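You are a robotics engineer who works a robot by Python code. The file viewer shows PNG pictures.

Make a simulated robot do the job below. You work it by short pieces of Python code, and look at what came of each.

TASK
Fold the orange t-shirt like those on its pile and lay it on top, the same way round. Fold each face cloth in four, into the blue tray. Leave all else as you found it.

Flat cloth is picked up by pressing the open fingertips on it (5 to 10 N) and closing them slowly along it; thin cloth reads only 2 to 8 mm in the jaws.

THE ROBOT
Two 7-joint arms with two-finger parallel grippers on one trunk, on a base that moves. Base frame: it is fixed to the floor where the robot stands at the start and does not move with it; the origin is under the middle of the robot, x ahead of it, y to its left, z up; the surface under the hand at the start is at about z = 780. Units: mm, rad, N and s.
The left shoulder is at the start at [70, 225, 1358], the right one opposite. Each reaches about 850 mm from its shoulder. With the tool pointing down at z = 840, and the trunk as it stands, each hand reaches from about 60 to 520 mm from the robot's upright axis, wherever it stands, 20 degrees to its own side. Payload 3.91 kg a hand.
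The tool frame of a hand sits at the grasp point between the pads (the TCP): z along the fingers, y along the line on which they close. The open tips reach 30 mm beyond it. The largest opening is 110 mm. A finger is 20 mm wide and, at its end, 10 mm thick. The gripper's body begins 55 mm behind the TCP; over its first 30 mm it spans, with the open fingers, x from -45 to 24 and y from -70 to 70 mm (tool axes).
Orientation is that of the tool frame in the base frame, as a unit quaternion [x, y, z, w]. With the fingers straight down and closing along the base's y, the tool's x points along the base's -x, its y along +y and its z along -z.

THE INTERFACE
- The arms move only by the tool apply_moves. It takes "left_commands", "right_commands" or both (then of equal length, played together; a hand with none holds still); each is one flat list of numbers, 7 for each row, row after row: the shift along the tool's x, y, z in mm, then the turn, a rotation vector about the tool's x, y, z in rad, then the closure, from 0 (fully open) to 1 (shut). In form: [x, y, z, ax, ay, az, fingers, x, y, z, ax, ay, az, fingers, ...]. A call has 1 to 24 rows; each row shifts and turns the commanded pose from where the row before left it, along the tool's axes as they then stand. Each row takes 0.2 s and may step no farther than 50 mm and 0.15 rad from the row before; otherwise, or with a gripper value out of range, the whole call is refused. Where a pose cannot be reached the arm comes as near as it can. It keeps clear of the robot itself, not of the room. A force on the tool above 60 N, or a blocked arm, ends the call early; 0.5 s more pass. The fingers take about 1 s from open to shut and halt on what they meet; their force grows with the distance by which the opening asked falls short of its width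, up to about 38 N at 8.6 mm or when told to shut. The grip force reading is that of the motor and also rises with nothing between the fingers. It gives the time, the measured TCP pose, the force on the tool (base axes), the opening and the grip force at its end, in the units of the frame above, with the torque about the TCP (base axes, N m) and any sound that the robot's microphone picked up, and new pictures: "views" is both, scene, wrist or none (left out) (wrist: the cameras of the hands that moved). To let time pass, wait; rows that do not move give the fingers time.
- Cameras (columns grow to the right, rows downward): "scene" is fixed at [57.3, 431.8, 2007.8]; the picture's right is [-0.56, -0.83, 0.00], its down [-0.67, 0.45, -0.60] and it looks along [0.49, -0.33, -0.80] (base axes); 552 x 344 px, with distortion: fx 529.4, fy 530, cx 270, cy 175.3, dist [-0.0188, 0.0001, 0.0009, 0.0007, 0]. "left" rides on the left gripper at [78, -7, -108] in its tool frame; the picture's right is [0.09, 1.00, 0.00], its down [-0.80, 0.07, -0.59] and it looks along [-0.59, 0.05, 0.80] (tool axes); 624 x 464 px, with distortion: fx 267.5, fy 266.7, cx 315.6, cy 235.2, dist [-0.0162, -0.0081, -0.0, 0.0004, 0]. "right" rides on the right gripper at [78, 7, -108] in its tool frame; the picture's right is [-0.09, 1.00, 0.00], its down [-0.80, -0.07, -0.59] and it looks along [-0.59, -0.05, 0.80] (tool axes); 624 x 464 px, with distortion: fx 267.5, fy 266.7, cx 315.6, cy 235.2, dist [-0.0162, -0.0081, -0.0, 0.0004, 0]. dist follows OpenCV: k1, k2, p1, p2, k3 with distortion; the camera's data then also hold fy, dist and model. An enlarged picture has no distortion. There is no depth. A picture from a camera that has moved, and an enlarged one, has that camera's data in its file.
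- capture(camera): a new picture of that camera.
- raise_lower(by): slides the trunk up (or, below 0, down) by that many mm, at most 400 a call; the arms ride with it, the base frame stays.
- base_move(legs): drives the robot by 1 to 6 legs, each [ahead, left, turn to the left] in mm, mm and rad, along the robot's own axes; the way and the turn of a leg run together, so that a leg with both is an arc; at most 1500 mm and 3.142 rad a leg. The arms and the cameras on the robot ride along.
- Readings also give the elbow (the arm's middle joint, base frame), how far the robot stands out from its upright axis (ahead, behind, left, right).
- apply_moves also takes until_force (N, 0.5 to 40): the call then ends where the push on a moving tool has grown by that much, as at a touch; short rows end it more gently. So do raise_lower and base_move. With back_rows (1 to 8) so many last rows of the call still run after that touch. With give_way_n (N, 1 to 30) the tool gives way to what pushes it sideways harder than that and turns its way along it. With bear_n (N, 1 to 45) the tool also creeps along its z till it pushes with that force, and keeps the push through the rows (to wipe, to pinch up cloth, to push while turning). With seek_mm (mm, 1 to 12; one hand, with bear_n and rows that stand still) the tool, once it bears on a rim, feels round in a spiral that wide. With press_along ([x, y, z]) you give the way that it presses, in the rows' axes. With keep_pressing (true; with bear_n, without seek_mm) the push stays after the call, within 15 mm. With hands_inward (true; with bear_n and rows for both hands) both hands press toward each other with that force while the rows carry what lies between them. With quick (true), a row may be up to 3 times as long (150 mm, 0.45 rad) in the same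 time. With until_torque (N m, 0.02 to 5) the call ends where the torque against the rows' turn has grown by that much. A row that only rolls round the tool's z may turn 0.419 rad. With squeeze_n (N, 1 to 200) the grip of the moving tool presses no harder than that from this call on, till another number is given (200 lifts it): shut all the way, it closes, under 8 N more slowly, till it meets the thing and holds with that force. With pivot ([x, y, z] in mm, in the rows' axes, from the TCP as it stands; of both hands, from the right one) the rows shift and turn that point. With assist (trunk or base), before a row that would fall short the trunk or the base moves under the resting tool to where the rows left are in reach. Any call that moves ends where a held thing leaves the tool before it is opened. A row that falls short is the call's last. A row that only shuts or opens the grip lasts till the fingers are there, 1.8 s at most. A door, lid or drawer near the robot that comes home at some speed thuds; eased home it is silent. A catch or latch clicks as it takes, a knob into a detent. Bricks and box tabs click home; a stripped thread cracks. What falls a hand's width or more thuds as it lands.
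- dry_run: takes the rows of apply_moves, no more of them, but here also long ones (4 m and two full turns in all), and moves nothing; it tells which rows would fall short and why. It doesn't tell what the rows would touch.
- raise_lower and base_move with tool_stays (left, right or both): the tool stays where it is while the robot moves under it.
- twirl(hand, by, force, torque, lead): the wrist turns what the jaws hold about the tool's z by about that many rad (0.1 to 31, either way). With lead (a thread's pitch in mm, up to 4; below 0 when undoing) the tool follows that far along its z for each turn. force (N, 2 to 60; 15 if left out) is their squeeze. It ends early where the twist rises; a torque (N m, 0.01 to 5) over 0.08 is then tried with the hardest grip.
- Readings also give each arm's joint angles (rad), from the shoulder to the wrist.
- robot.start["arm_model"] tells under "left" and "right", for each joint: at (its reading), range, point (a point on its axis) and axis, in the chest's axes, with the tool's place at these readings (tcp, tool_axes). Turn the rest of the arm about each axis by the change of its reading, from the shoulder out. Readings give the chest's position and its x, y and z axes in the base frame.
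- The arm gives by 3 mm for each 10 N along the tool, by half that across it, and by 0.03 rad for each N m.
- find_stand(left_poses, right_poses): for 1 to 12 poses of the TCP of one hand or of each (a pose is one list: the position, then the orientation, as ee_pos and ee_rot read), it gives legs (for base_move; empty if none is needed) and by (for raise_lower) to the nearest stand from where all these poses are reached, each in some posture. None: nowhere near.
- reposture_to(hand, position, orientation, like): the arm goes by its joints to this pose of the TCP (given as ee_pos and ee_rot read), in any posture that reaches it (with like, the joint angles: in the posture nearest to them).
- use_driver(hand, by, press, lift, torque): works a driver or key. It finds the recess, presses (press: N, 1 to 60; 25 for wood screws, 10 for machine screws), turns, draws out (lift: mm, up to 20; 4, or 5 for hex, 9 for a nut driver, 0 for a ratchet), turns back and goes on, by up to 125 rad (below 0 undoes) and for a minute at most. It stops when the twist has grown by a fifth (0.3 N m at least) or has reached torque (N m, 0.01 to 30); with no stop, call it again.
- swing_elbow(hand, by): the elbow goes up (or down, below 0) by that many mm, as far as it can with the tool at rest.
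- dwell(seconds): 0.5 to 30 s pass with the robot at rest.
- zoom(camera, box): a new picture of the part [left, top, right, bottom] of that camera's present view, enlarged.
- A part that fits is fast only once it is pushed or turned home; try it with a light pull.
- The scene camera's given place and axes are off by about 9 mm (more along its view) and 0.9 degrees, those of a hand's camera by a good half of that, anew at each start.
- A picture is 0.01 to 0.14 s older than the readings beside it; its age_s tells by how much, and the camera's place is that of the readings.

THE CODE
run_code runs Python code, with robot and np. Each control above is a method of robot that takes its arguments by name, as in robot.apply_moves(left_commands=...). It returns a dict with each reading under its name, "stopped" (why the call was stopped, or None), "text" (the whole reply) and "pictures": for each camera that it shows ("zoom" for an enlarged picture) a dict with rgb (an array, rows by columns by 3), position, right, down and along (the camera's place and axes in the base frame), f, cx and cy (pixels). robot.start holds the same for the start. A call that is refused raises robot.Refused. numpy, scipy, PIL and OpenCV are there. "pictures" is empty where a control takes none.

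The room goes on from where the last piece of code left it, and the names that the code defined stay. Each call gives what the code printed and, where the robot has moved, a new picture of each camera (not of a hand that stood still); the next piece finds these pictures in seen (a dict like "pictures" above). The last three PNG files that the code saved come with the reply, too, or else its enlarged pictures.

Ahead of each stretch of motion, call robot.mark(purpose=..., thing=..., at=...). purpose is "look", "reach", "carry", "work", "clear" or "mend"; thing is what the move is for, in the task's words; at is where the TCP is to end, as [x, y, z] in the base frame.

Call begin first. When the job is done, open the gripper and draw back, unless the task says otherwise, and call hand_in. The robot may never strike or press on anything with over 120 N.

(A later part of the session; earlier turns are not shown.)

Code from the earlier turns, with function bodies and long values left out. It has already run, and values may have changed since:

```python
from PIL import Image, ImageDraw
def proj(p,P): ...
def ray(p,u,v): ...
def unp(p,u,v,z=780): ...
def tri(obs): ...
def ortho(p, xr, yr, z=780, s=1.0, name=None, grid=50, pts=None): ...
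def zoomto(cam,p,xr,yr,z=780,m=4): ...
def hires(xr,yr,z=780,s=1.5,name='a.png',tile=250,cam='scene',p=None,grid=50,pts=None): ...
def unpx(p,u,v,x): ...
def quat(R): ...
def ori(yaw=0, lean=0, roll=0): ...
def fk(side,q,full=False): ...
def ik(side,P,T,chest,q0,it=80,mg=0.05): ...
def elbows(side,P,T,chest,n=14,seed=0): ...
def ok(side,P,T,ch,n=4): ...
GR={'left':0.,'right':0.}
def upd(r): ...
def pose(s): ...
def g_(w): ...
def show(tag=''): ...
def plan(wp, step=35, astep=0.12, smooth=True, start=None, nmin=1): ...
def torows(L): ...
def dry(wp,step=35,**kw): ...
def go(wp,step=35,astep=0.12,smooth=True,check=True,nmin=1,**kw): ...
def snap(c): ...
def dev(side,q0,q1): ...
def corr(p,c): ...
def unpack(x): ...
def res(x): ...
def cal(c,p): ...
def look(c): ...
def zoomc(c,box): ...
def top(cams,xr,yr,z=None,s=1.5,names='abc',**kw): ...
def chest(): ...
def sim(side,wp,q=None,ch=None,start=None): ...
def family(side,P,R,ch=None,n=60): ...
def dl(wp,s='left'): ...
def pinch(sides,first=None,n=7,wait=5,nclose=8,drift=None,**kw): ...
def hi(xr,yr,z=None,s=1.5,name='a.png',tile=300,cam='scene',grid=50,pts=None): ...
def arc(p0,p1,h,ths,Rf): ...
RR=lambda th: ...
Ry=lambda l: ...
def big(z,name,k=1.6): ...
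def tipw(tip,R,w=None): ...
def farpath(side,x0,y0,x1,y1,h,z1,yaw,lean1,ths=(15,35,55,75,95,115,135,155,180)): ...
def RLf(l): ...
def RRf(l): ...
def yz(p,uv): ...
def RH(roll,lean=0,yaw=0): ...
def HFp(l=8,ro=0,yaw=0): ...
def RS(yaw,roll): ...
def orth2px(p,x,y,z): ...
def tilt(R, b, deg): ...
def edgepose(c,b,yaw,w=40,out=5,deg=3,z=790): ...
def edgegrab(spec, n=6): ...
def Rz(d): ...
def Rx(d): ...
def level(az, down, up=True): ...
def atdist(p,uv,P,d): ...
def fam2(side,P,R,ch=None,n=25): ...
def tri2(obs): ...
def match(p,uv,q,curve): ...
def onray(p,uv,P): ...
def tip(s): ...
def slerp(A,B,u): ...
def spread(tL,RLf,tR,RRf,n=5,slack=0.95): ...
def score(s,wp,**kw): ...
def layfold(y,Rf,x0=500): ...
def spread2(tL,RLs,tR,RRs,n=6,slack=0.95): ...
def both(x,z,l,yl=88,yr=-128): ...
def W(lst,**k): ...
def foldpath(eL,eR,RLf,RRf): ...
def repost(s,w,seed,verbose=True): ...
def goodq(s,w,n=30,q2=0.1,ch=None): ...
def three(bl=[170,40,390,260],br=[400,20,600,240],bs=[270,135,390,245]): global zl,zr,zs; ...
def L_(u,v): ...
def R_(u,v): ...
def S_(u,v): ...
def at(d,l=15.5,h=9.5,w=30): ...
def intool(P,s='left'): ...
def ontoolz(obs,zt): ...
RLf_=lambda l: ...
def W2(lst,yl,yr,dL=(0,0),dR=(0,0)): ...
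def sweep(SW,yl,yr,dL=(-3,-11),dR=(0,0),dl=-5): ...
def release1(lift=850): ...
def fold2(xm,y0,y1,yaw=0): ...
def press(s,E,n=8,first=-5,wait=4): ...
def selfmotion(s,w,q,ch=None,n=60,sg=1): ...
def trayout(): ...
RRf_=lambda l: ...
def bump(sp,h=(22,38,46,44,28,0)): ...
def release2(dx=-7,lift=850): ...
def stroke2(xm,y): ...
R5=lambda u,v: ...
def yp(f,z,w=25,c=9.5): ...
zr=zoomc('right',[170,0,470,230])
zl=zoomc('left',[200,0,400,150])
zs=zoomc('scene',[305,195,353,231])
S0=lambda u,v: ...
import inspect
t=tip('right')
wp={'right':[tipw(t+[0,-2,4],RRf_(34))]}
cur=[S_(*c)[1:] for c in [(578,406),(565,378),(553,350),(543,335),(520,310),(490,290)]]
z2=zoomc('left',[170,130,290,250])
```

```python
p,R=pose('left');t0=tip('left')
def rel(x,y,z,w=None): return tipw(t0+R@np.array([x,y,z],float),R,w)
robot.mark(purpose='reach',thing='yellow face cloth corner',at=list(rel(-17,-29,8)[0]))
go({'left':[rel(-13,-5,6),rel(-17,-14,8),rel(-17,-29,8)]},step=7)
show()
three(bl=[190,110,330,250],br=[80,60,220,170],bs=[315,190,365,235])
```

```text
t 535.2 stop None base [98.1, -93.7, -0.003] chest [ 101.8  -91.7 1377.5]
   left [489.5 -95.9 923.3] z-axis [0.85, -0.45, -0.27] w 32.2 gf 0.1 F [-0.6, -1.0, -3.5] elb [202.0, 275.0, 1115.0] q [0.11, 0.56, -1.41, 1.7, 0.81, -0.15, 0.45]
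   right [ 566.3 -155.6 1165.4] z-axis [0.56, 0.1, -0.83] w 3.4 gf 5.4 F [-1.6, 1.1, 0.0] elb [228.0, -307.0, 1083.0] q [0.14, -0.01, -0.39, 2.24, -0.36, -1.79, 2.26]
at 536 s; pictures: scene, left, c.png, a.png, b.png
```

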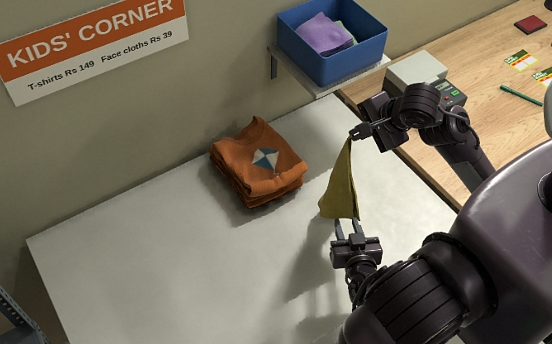

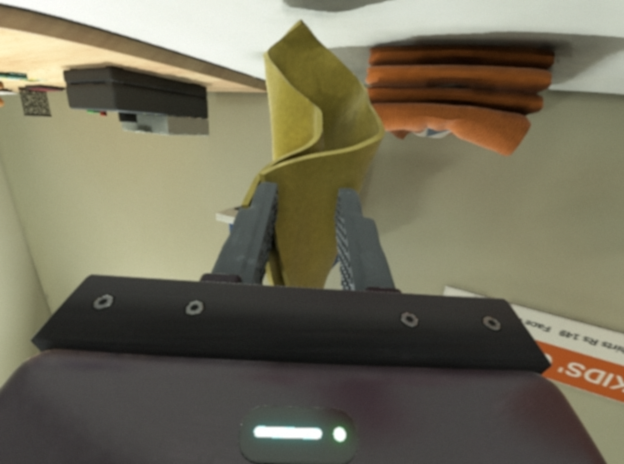

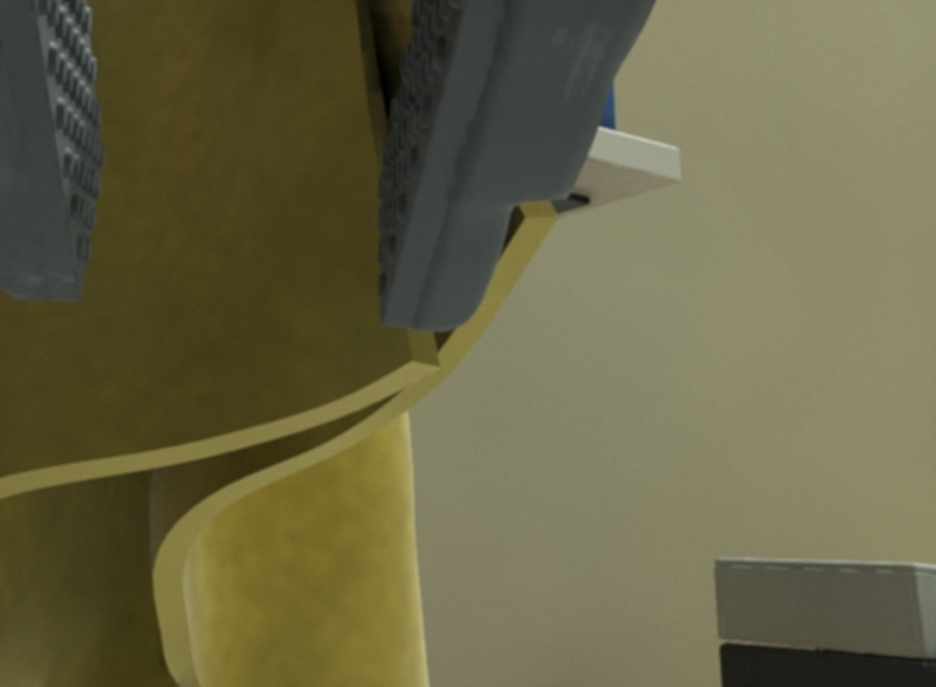

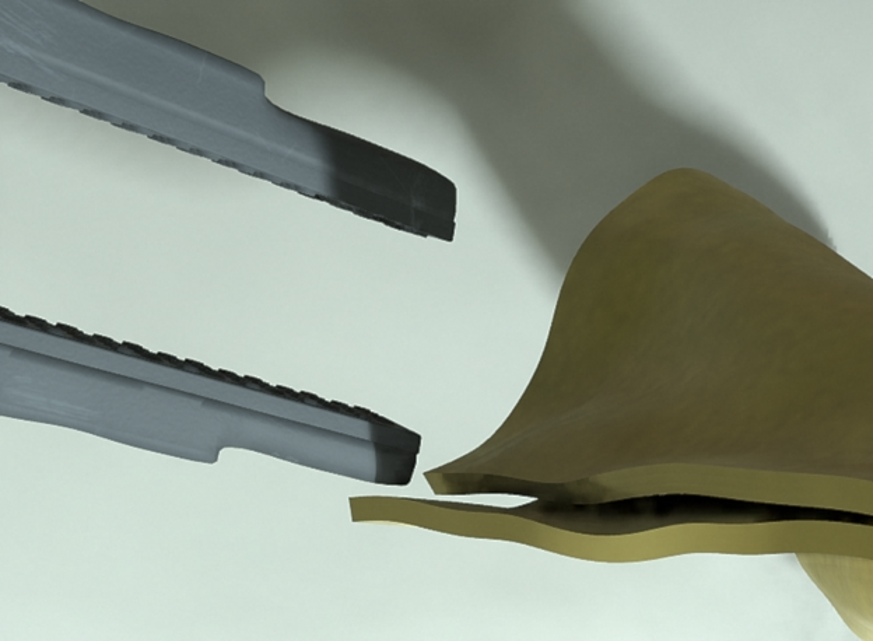

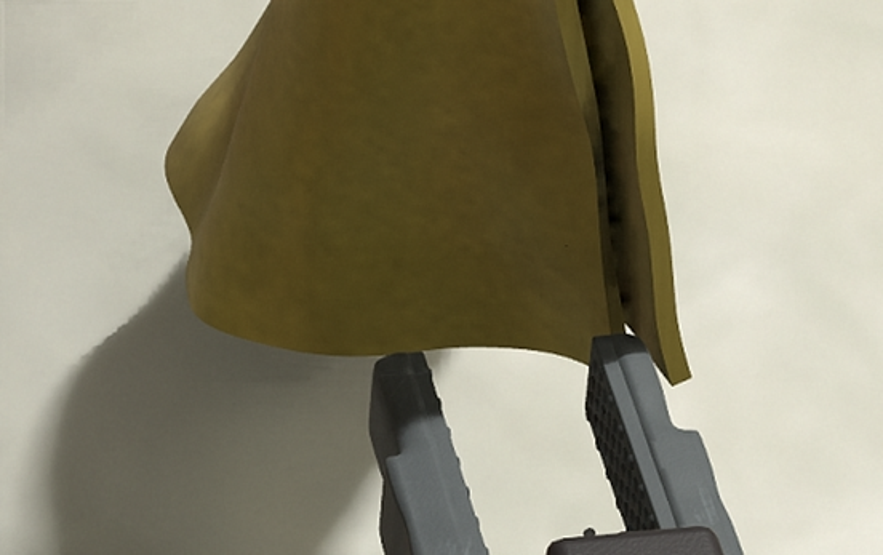

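```python
RL=level(-8,-4,False)
fw=RL[:,2];lf=RL[:,1];up=-RL[:,0];print(fw,lf,up)
tl=tip('left');tr=tip('right');print(tl,tr)
F=np.array([538,-121.,924])  # right finger's tip
T=F+lf*21
wp={'left':[tipw(tl+[0,4,-2],slerp(pose('left')[1],RL,.4)),tipw((tl+T)/2+[0,3,-3],slerp(pose('left')[1],RL,.8)),tipw(T,RL)],
    'right':[tipw(tr+[0,0,25],RRf_(34)),tipw(tr+[0,0,45],RRf_(34)),tipw(tr+[0,0,52],RRf_(34))]}
print(dry(wp,step=10,astep=.06))
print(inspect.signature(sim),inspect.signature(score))
try: print(sim(wp))
except Exception as e: print(e)
```

```text
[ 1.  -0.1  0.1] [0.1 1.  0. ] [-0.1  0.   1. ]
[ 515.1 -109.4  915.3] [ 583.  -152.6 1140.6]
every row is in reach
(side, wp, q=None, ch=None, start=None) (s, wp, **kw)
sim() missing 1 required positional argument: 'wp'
at 536 s; pictures: scene
```

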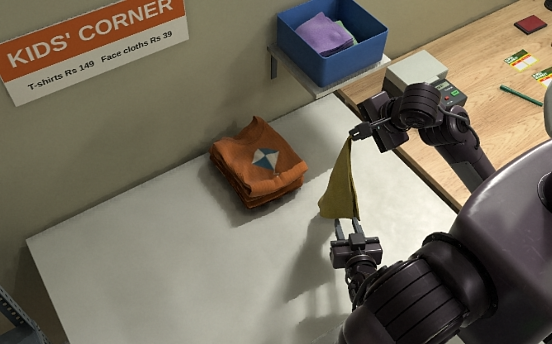

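```python
robot.mark(purpose='reach',thing='yellow face cloth corner',at=list(wp['left'][-1][0]))
go(wp,step=10,astep=.06)
show()
three(bl=[190,110,350,270],br=[70,60,210,170],bs=[315,180,375,230])
```

```text
t 538.4 stop None base [98.1, -93.7, -0.003] chest [ 101.9  -92.2 1377.9]
   left [511.2 -96.6 921.8] z-axis [0.99, -0.15, 0.07] w 32.2 gf 0.0 F [-2.0, -1.3, -4.2] elb [181.0, 160.0, 1079.0] q [0.02, 0.16, -1.32, 1.18, 1.24, 0.21, 0.52]
   right [ 566.9 -156.  1217. ] z-axis [0.56, 0.1, -0.82] w 3.4 gf 5.2 F [-1.1, 1.5, 0.1] elb [259.0, -274.0, 1095.0] q [0.25, -0.12, -0.36, 2.26, -0.36, -1.95, 2.21]
at 539 s; pictures: scene, right, left, c.png, a.png, b.png
```

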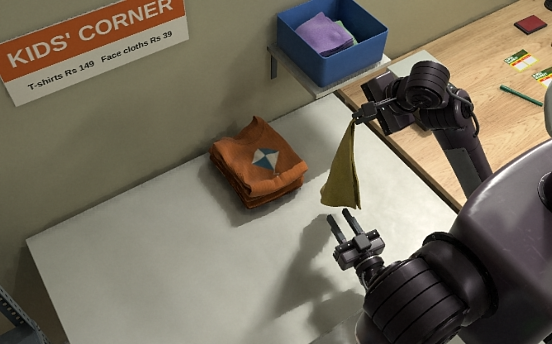

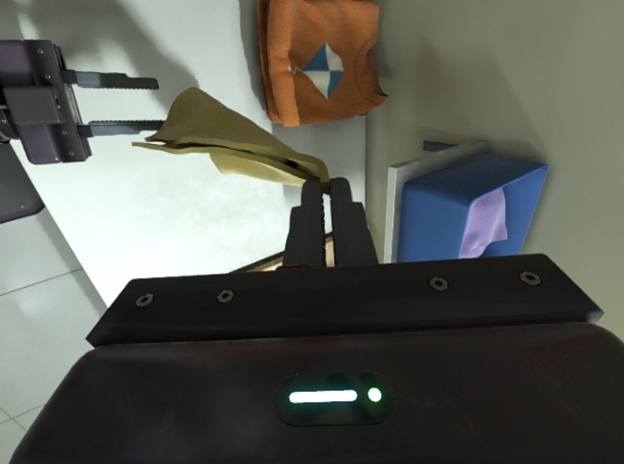

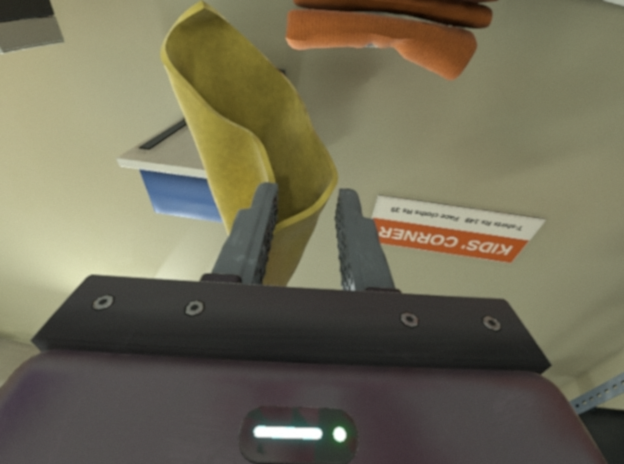

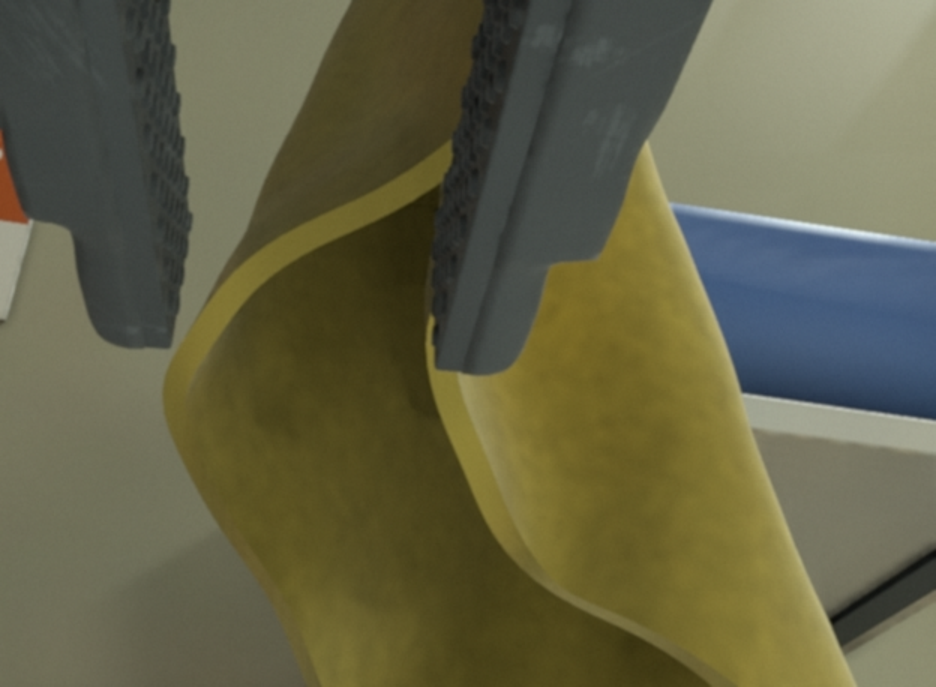

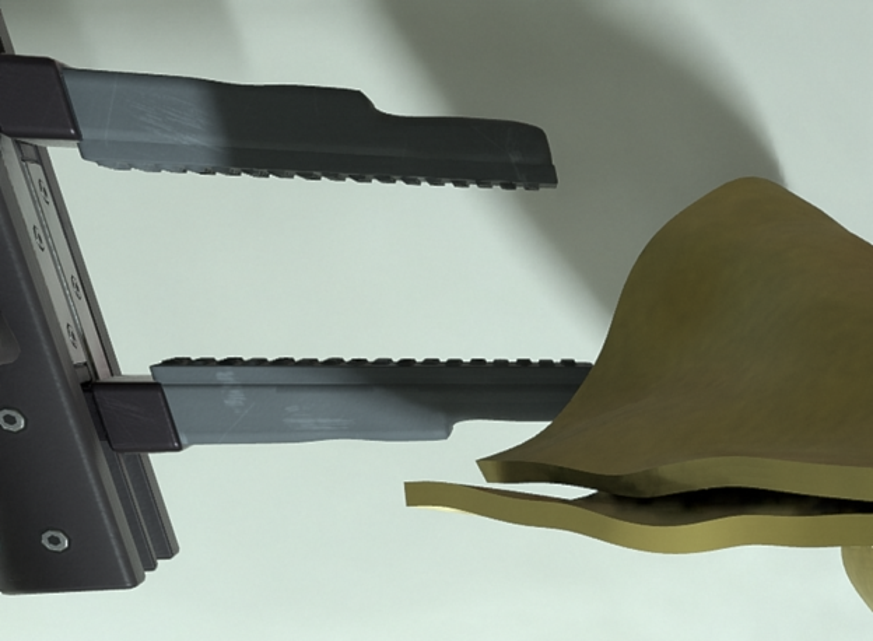

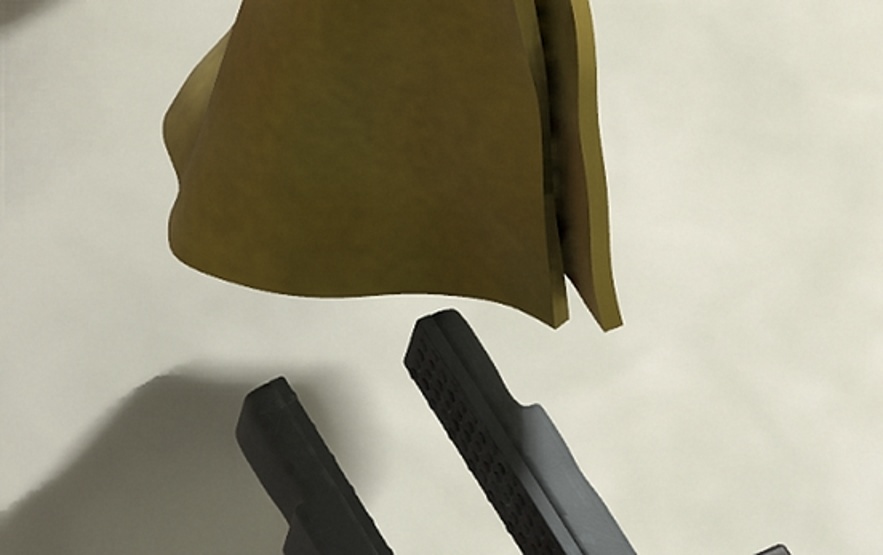

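```python
for nm,o in (('A',[R_(480,472),S_(562,324)]),('B',[R_(405,494),S_(613,328)]),('fl',[R_(555,180),S_(272,380)])):
    P,e=tri2(o);print(nm,np.round(P,1),e,intool(P))
import time;time.sleep(1.0)
three(bl=[190,110,350,270],br=[70,60,210,170],bs=[315,180,375,230])
```

```text
A [ 508.2 -131.   955.6] [6.1, 5.1] [-33.7 -34.3 -25.6]
B [ 494.9 -131.   970.8] [6.6, 5.3] [-49.8 -36.3 -37.7]
fl [541.8 -82.  933. ] [4.1, 3.5] [-9.1 18.9 -1.2]
at 539 s; pictures: c.png, a.png, b.png
```

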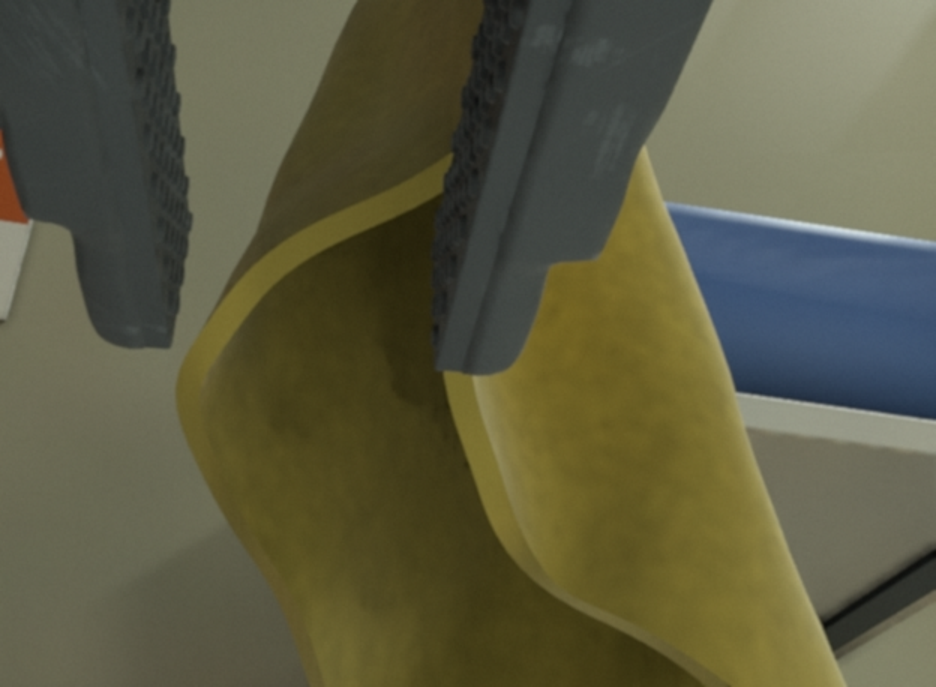

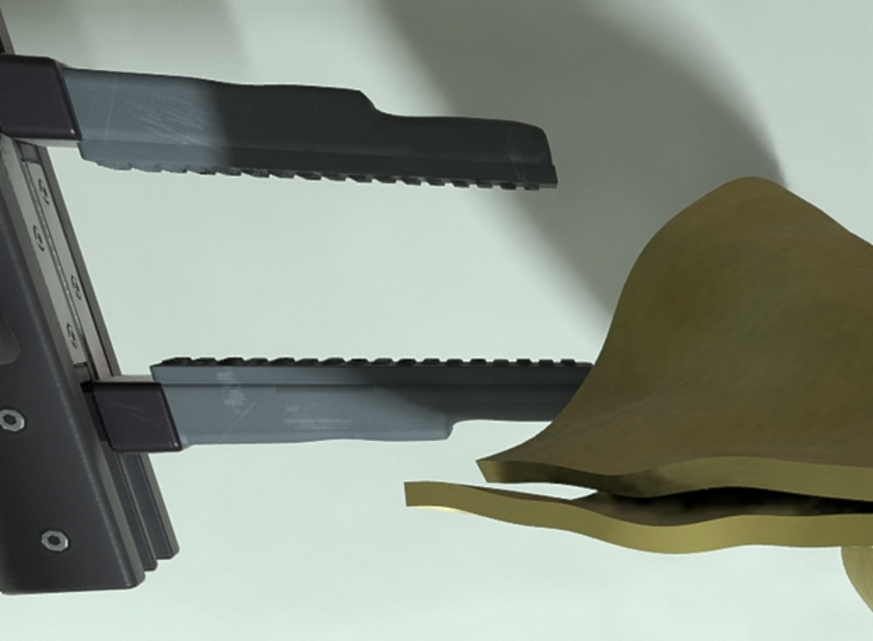

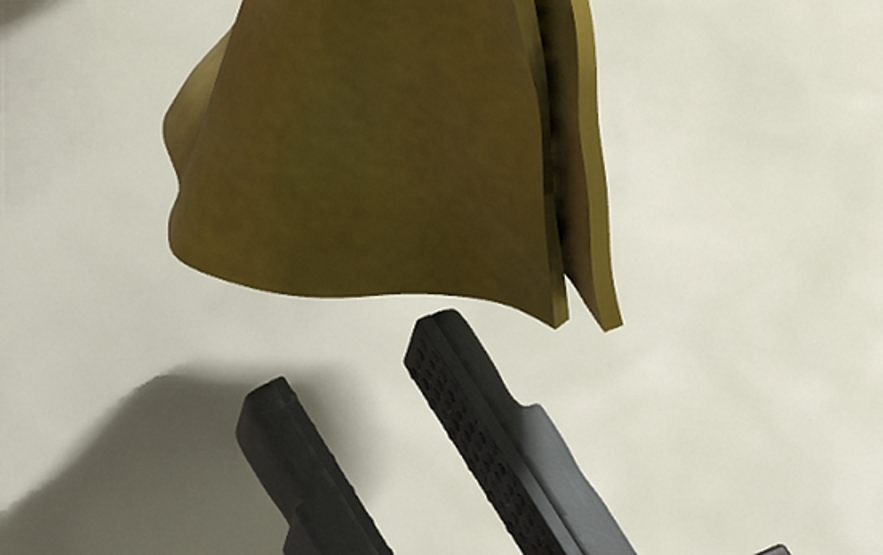

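```python
cur=[S_(*c)[1:] for c in [(556,328),(525,310),(480,297),(420,293),(330,297),(270,292),(210,275),(175,255),(170,230)]]
for c in [(445,172),(400,197),(340,222),(290,252),(240,298),(200,360)]:
    P,e=match(zl,L_(*c)[1:],zs,cur);print('Aedge',c,np.round(P,1),round(e,1),intool(P))
for c in [(478,461),(515,448),(550,428),(580,388),(605,335)]:
    P,e=match(zr,R_(*c)[1:],zs,cur);print('Aedge r',c,np.round(P,1),round(e,1),intool(P))
# rigid move of old B edge
old=np.array([(513,-118.1,902.6),(499.5,-117,918.3),(547.3,-104.7,889.5)]);
Bold=np.array([(499.5,-117,918.3),(512.7,-124.5,910.3),(520.1,-128.2,905.5),(528.4,-130.8,900.5),(535.6,-131.1,897.6)])
Aold=np.array([(513.2,-119.3,900.6),(521.8,-118.5,898.5),(530.1,-116.6,895.2),(537.8,-112,892.5),(547.3,-104.7,889.5),(556.2,-96.7,887.2)])
Q=Rz(11)
for nm,S in(('A',Aold),('B',Bold)):
    for P in S: print(nm,intool(Q@(P-old[0])+[508.2,-131,955.6]))
```

```text
Aedge (445, 172) [ 535.5 -118.8  943. ] 1.0 [-19.3 -18.4  -1.3]
Aedge (400, 197) [ 540.5 -113.2  941.1] 0.3 [-17.1 -12.1   2.7]
Aedge (340, 222) [ 546.5 -105.3  939.4] 1.7 [-15.   -3.5   7.4]
Aedge (290, 252) [553.  -99.1 937.4] 0.6 [-12.6   3.6  12.7]
Aedge (240, 298) [562.5 -93.  934.1] 0.6 [-8.7 11.1 21. ]
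Aedge (200, 360) [575.2 -88.5 929.5] 0.1 [-3.3 17.3 32.5]
Aedge r (478, 461) [ 509.9 -127.5  958.5] 0.4 [-36.5 -30.6 -24.3]
Aedge r (515, 448) [ 517.1 -126.6  954.7] 0.8 [-32.2 -28.7 -17.6]
Aedge r (550, 428) [ 524.4 -124.5  950.7] 0.5 [-27.7 -25.6 -10.8]
Aedge r (580, 388) [ 532.6 -118.5  946.8] 1.0 [-23.3 -18.5  -4. ]
Aedge r (605, 335) [ 541.1 -109.6  943. ] 0.8 [-19.   -8.4   2.9]
A [-31.7 -35.4 -25.1]
A [-29.  -31.8 -17.5]
A [-25.2 -27.3 -10.5]
A [-22.1 -20.4  -5. ]
A [-18.6 -10.4   1.3]
A [-15.8   0.1   6.9]
B [-50.3 -37.7 -37.5]
B [-41.3 -40.5 -23.2]
B [-35.9 -41.5 -15.4]
B [-30.3 -41.2  -7. ]
B [-26.9 -39.1  -0.4]
at 539 s; pictures: none, as the robot has not moved
```

```python
RL=level(15,-7,False)
fw=RL[:,2];lf=RL[:,1];up=-RL[:,0]
F=np.array([533.8,-131.3,942.]);T=F+lf*21;tl=tip('left')
wp={'left':[tipw([*(tl[:2]*.15+T[:2]*.85),926],slerp(pose('left')[1],RL,.8)),tipw(T-[0,0,8],RL),tipw(T,RL)]}
print(dry(wp,step=8,astep=.07))
robot.mark(purpose='reach',thing='yellow face cloth corner',at=list(wp['left'][-1][0]))
go(wp,step=8,astep=.07)
show()
three(bl=[190,110,350,270],br=[80,80,210,180],bs=[325,180,380,228])
```

```text
left hand would fall short: row 4, 5, 6 (row 4: the arm would meet the robot's body; short by 3.0 mm and 0.052 rad; no clear posture reaches the last pose from here; it does with the base 0.0 mm ahead and -100.0 to the left; it does with the tool turned by [0.035, 0.0, -0.262] rad about the base axes; with assist the robot looks for a place from which the rows are in reach)
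Traceback (most recent call last):
  File "code254", line 7, in <module>
    go(wp,step=8,astep=.07)
    ~~^^^^^^^^^^^^^^^^^^^^^
  File "code9", line 49, in go
    if 'every row is in reach' not in t: raise RuntimeError('dry run: '+t)
                                         ^^^^^^^^^^^^^^^^^^^^^^^^^^^^^^^^^
RuntimeError: dry run: left hand would fall short: row 4, 5, 6 (row 4: the arm would meet the robot's body; short by 3.0 mm and 0.052 rad; no clear posture reaches the last pose from here; it does with the base 0.0 mm ahead and -100.0 to the left; it does with the tool turned by [0.035, 0.0, -0.262] rad about the base axes; with assist the robot looks for a place from which the rows are in reach)
at 539 s; pictures: scene
```

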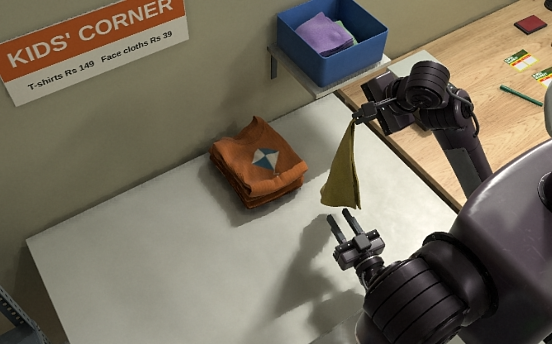

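```python
tr=tip('right');Rr=pose('right')[1];pl,RL=pose('left');tl=tip('left')
fw=RL[:,2];lf=RL[:,1];up=-RL[:,0]
Fn=tl-lf*21;print(Fn)
Q=Rz(-23);F=np.array([533.8,-131.3,942.])
Fq=Q@(F-tr)+tr;sh=Fn-Fq;sh[2]=0;print(Fq,sh)
wp={'right':[tipw(tr+sh*u,Rz(-23*u)@Rr) for u in(.33,.66,1)]}
print(dry(wp,step=8,astep=.05))
robot.mark(purpose='work',thing='yellow face cloth',at=list(wp['right'][-1][0]))
go(wp,step=8,astep=.05)
robot.dwell(seconds=1.5)
show()
three(bl=[190,110,350,270],br=[80,80,210,180],bs=[315,180,375,230])
```

```text
[ 537.8 -121.7  923.8]
[ 546.2 -113.5  942. ] [-8.5 -8.2  0. ]
every row is in reach
 t 540.9 stop None base [98.1, -93.7, -0.003] chest [ 102.1  -92.5 1378.1]
   left [511.2 -96.7 921.7] z-axis [0.99, -0.14, 0.07] w 32.2 gf 0.1 F [-2.9, -1.4, -3.6] elb [181.0, 160.0, 1079.0] q [0.02, 0.16, -1.32, 1.18, 1.24, 0.21, 0.52]
   right [ 562.7 -158.3 1214.9] z-axis [0.57, -0.03, -0.82] w 3.4 gf 4.9 F [-0.7, 1.6, 1.5] elb [303.0, -352.0, 1112.0] q [0.41, 0.15, -0.61, 2.24, -0.03, -2.01, 2.44]
at 543 s; pictures: scene, right, c.png, a.png, b.png
```

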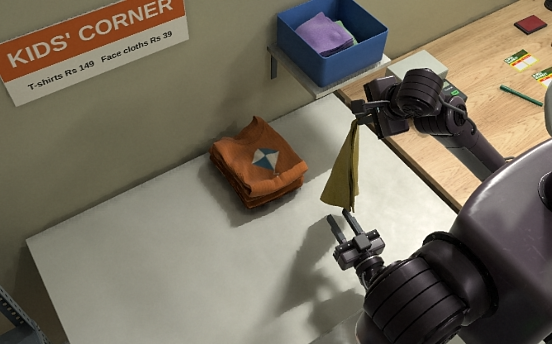

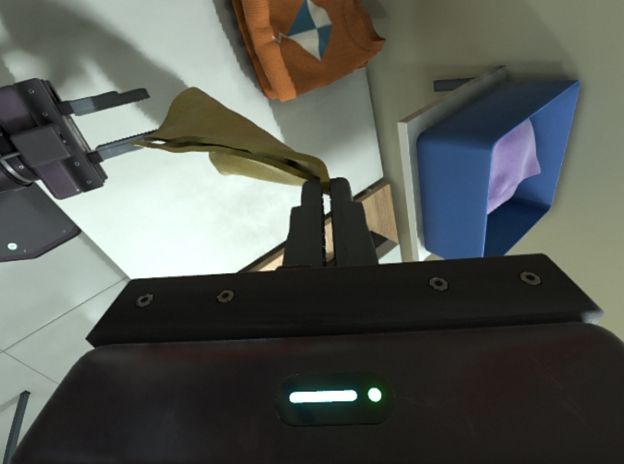

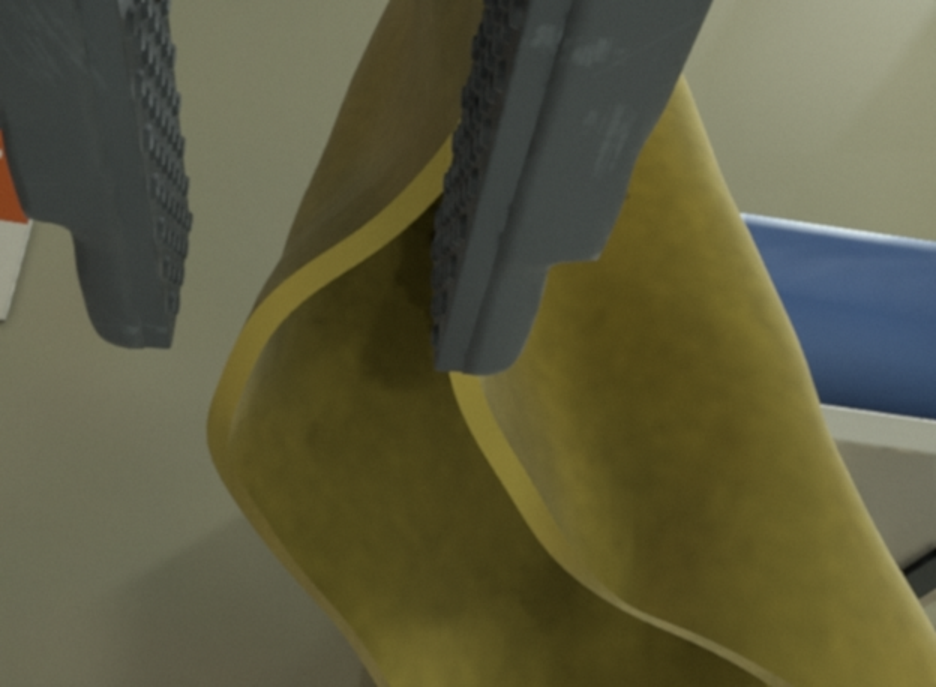

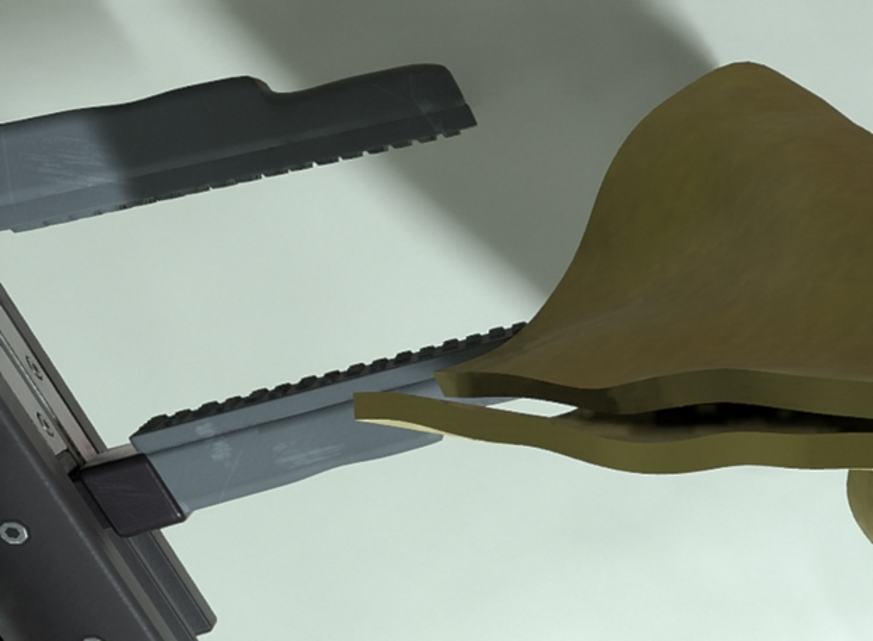

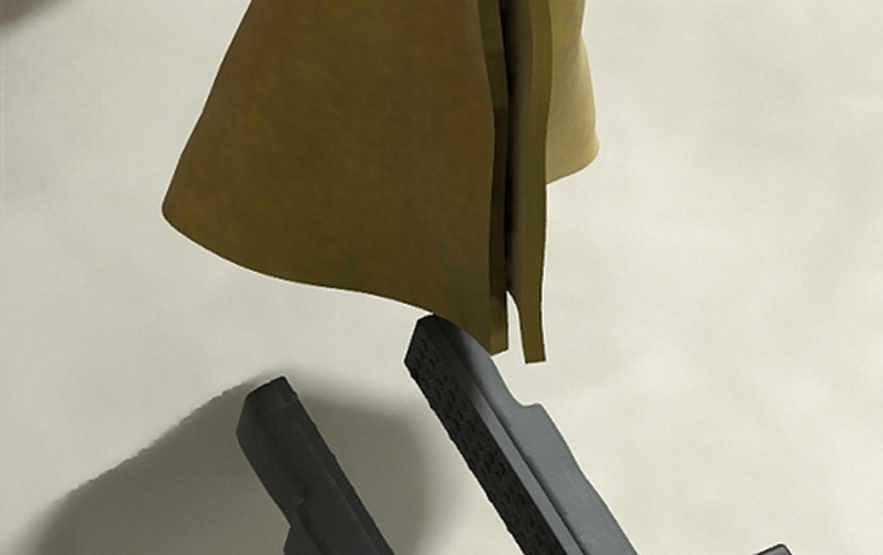

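```python
for nm,o in (('A',[R_(440,384),S_(499,352)]),('B',[R_(355,406),S_(535,362)]),('fl',[R_(472,116),S_(272,380)])):
    P,e=tri2(o);print(nm,np.round(P,1),e,intool(P))
cur=[S_(*c)[1:] for c in [(490,354),(465,331),(430,312),(380,295),(320,284),(260,270),(200,242),(165,215)]]
for c in [(445,165),(415,200),(370,238),(320,272),(270,315),(235,375)]:
    P,e=match(zl,L_(*c)[1:],zs,cur);print('Aedge',c,np.round(P,1),round(e,1),intool(P))
for c in [(436,373),(470,360),(505,342),(540,314),(570,268)]:
    P,e=match(zr,R_(*c)[1:],zs,cur);print('Aedge r',c,np.round(P,1),round(e,1),intool(P))
```

```text
A [ 511.4 -116.1  953.3] [8.3, 6.0] [-31.4 -19.1 -24.8]
B [ 498.5 -112.7  968.8] [9.0, 6.2] [-47.8 -17.4 -36.9]
fl [542.3 -81.7 932.7] [7.1, 5.1] [-8.8 19.3 -0.7]
Aedge (445, 165) [ 532.1 -117.9  941.2] 0.9 [-17.8 -17.8  -5. ]
Aedge (415, 200) [ 538.5 -115.2  939.3] 0.5 [-15.5 -14.3   0.8]
Aedge (370, 238) [ 546.4 -110.4  937.4] 0.2 [-13.1  -8.4   7.9]
Aedge (320, 272) [ 554.4 -104.5  935.6] 0.9 [-10.8  -1.4  14.7]
Aedge (270, 315) [564.3 -98.5 933. ] 1.0 [-7.6  5.9 23.4]
Aedge (235, 375) [577.8 -94.7 929.2] 0.7 [-2.8 11.6 36. ]
Aedge r (436, 373) [ 513.4 -112.4  958.9] 0.5 [-36.8 -15.  -23. ]
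Aedge r (470, 360) [ 519.3 -113.   955.6] 0.3 [-33.2 -14.8 -17.3]
Aedge r (505, 342) [ 526.  -113.   951.8] 0.3 [-28.9 -13.8 -10.9]
Aedge r (540, 314) [ 533.9 -111.7  947.2] 0.3 [-23.8 -11.4  -3.6]
Aedge r (570, 268) [ 542.9 -107.3  944.2] 1.2 [-20.2  -5.8   4.4]
at 543 s; pictures: none, as the robot has not moved
```

```python
p,R=pose('left');t0=tip('left')
robot.mark(purpose='reach',thing='yellow face cloth corner',at=list(rel(-34,-6,0)[0]))
go({'left':[rel(-6,-4.5,1),rel(-18,-5,1),rel(-34,-6,0)]},step=4)
show()
three(bl=[190,110,350,270],br=[80,80,210,180],bs=[315,180,375,230])
```

```text
t 545.2 stop None base [98.1, -93.7, -0.003] chest [ 102.1  -92.3 1378.4]
   left [ 508.2 -102.7  955.3] z-axis [0.99, -0.14, 0.07] w 32.2 gf 0.1 F [-1.8, -0.8, -3.1] elb [167.0, 173.0, 1081.0] q [-0.03, 0.2, -1.27, 1.37, 1.18, 0.21, 0.38]
   right [ 562.6 -158.2 1214.8] z-axis [0.57, -0.03, -0.82] w 3.4 gf 5.0 F [-0.6, 1.6, 1.5] elb [302.0, -352.0, 1112.0] q [0.41, 0.15, -0.61, 2.24, -0.03, -2.01, 2.44]
at 546 s; pictures: scene, left, c.png, a.png, b.png
```

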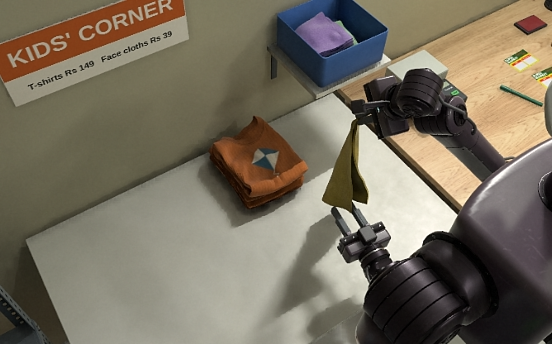

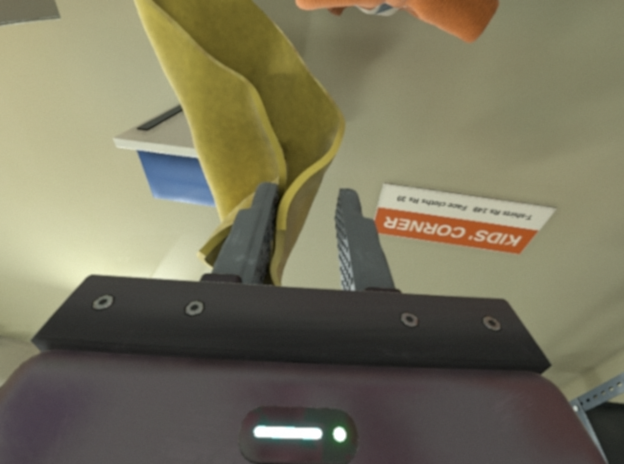

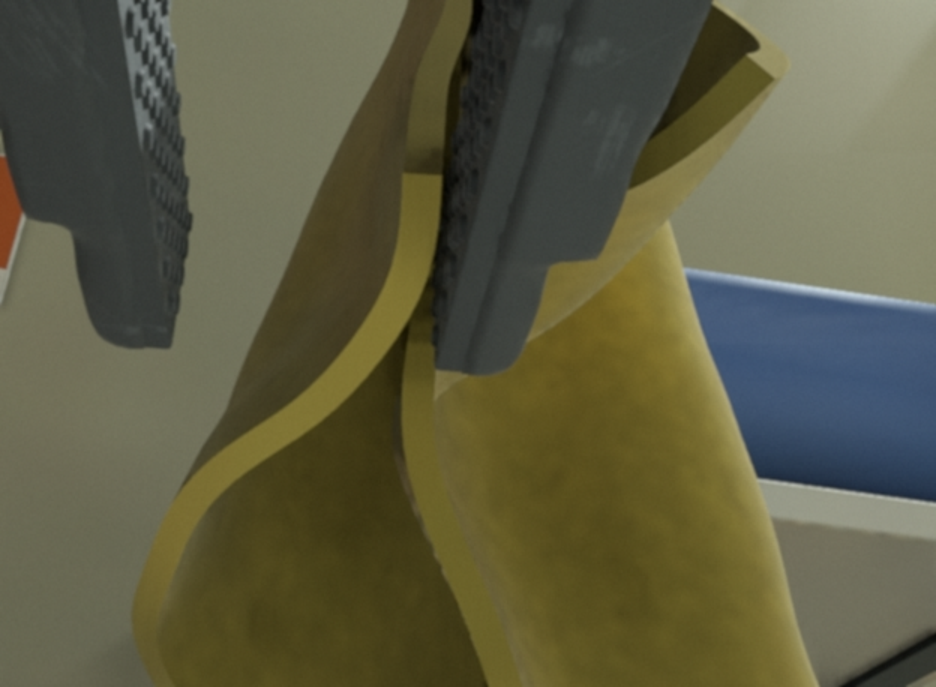

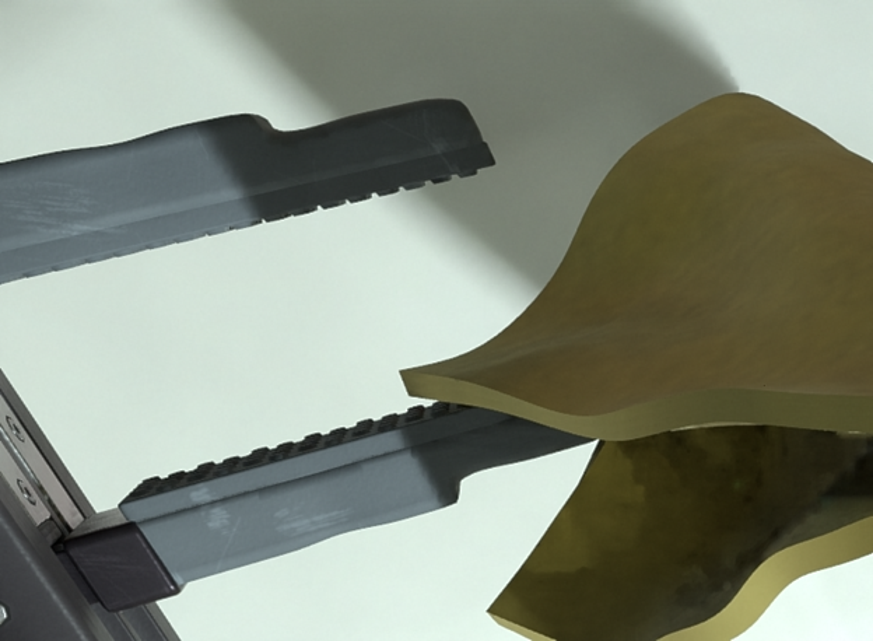

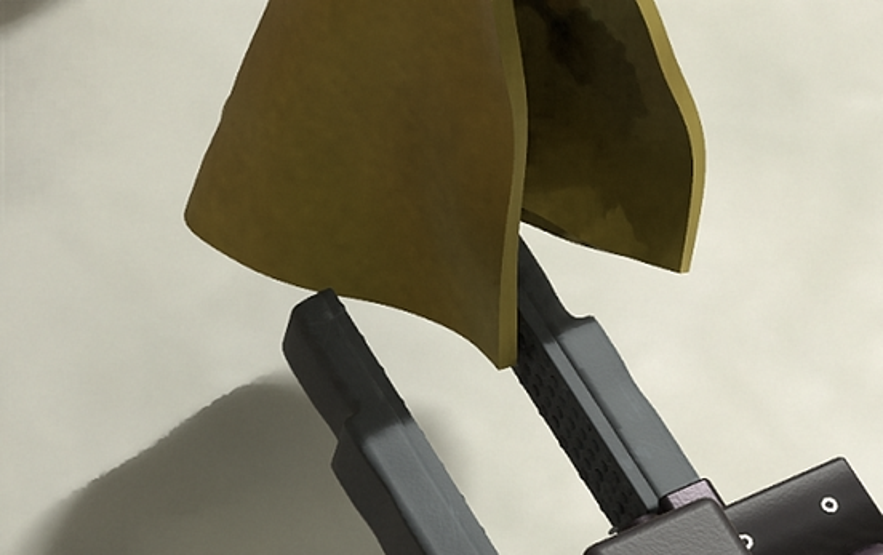

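```python
for nm,o in (('A',[R_(405,383),S_(507,367),L_(422,175)]),('A',[R_(405,383),L_(422,175)]),('A',[S_(507,367),L_(422,175)])):
    P,e=tri2(o);print(nm,np.round(P,1),e,intool(P))
```

```text
A [ 507.  -114.6  953.6] [10.9, 6.3, 3.0] [  1.7 -11.9 -29.6]
A [ 507.7 -113.7  953.4] [6.6, 8.4] [  1.9 -11.  -29.1]
A [ 506.4 -115.7  953.4] [2.7, 5.2] [  1.9 -13.2 -30.1]
at 546 s; pictures: none, as the robot has not moved
```

```python
p,R=pose('left');t0=tip('left')
robot.mark(purpose='reach',thing='yellow face cloth corner',at=list(rel(-3,-5,-10)[0]))
go({'left':[rel(-2,-1,-8,26),rel(-3,-3,-10,14),rel(-3,-5,-10,0)]},step=3)
upd(robot.apply_moves(left_commands=[0,0,0,0,0,0,1]*2));GR['left']=1.
show()
three(bl=[220,130,380,290],br=[80,80,210,180],bs=[315,180,375,230])
print(np.linalg.norm(tip('left')-tip('right')))
```

```text
t 547.7 stop None base [98.1, -93.7, -0.003] chest [ 101.9  -92.4 1378.4]
   left [ 497.3 -105.9  957.5] z-axis [0.99, -0.15, 0.07] w 2.6 gf 38.3 F [-1.4, 0.1, -3.0] elb [161.0, 173.0, 1081.0] q [-0.04, 0.2, -1.28, 1.38, 1.2, 0.22, 0.37]
   right [ 562.5 -158.2 1214.9] z-axis [0.57, -0.03, -0.82] w 3.4 gf 4.7 F [-0.7, 1.5, 1.5] elb [302.0, -352.0, 1112.0] q [0.41, 0.15, -0.61, 2.24, -0.03, -2.01, 2.44]
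241.45626507858645
at 548 s; pictures: scene, left, c.png, a.png, b.png
```

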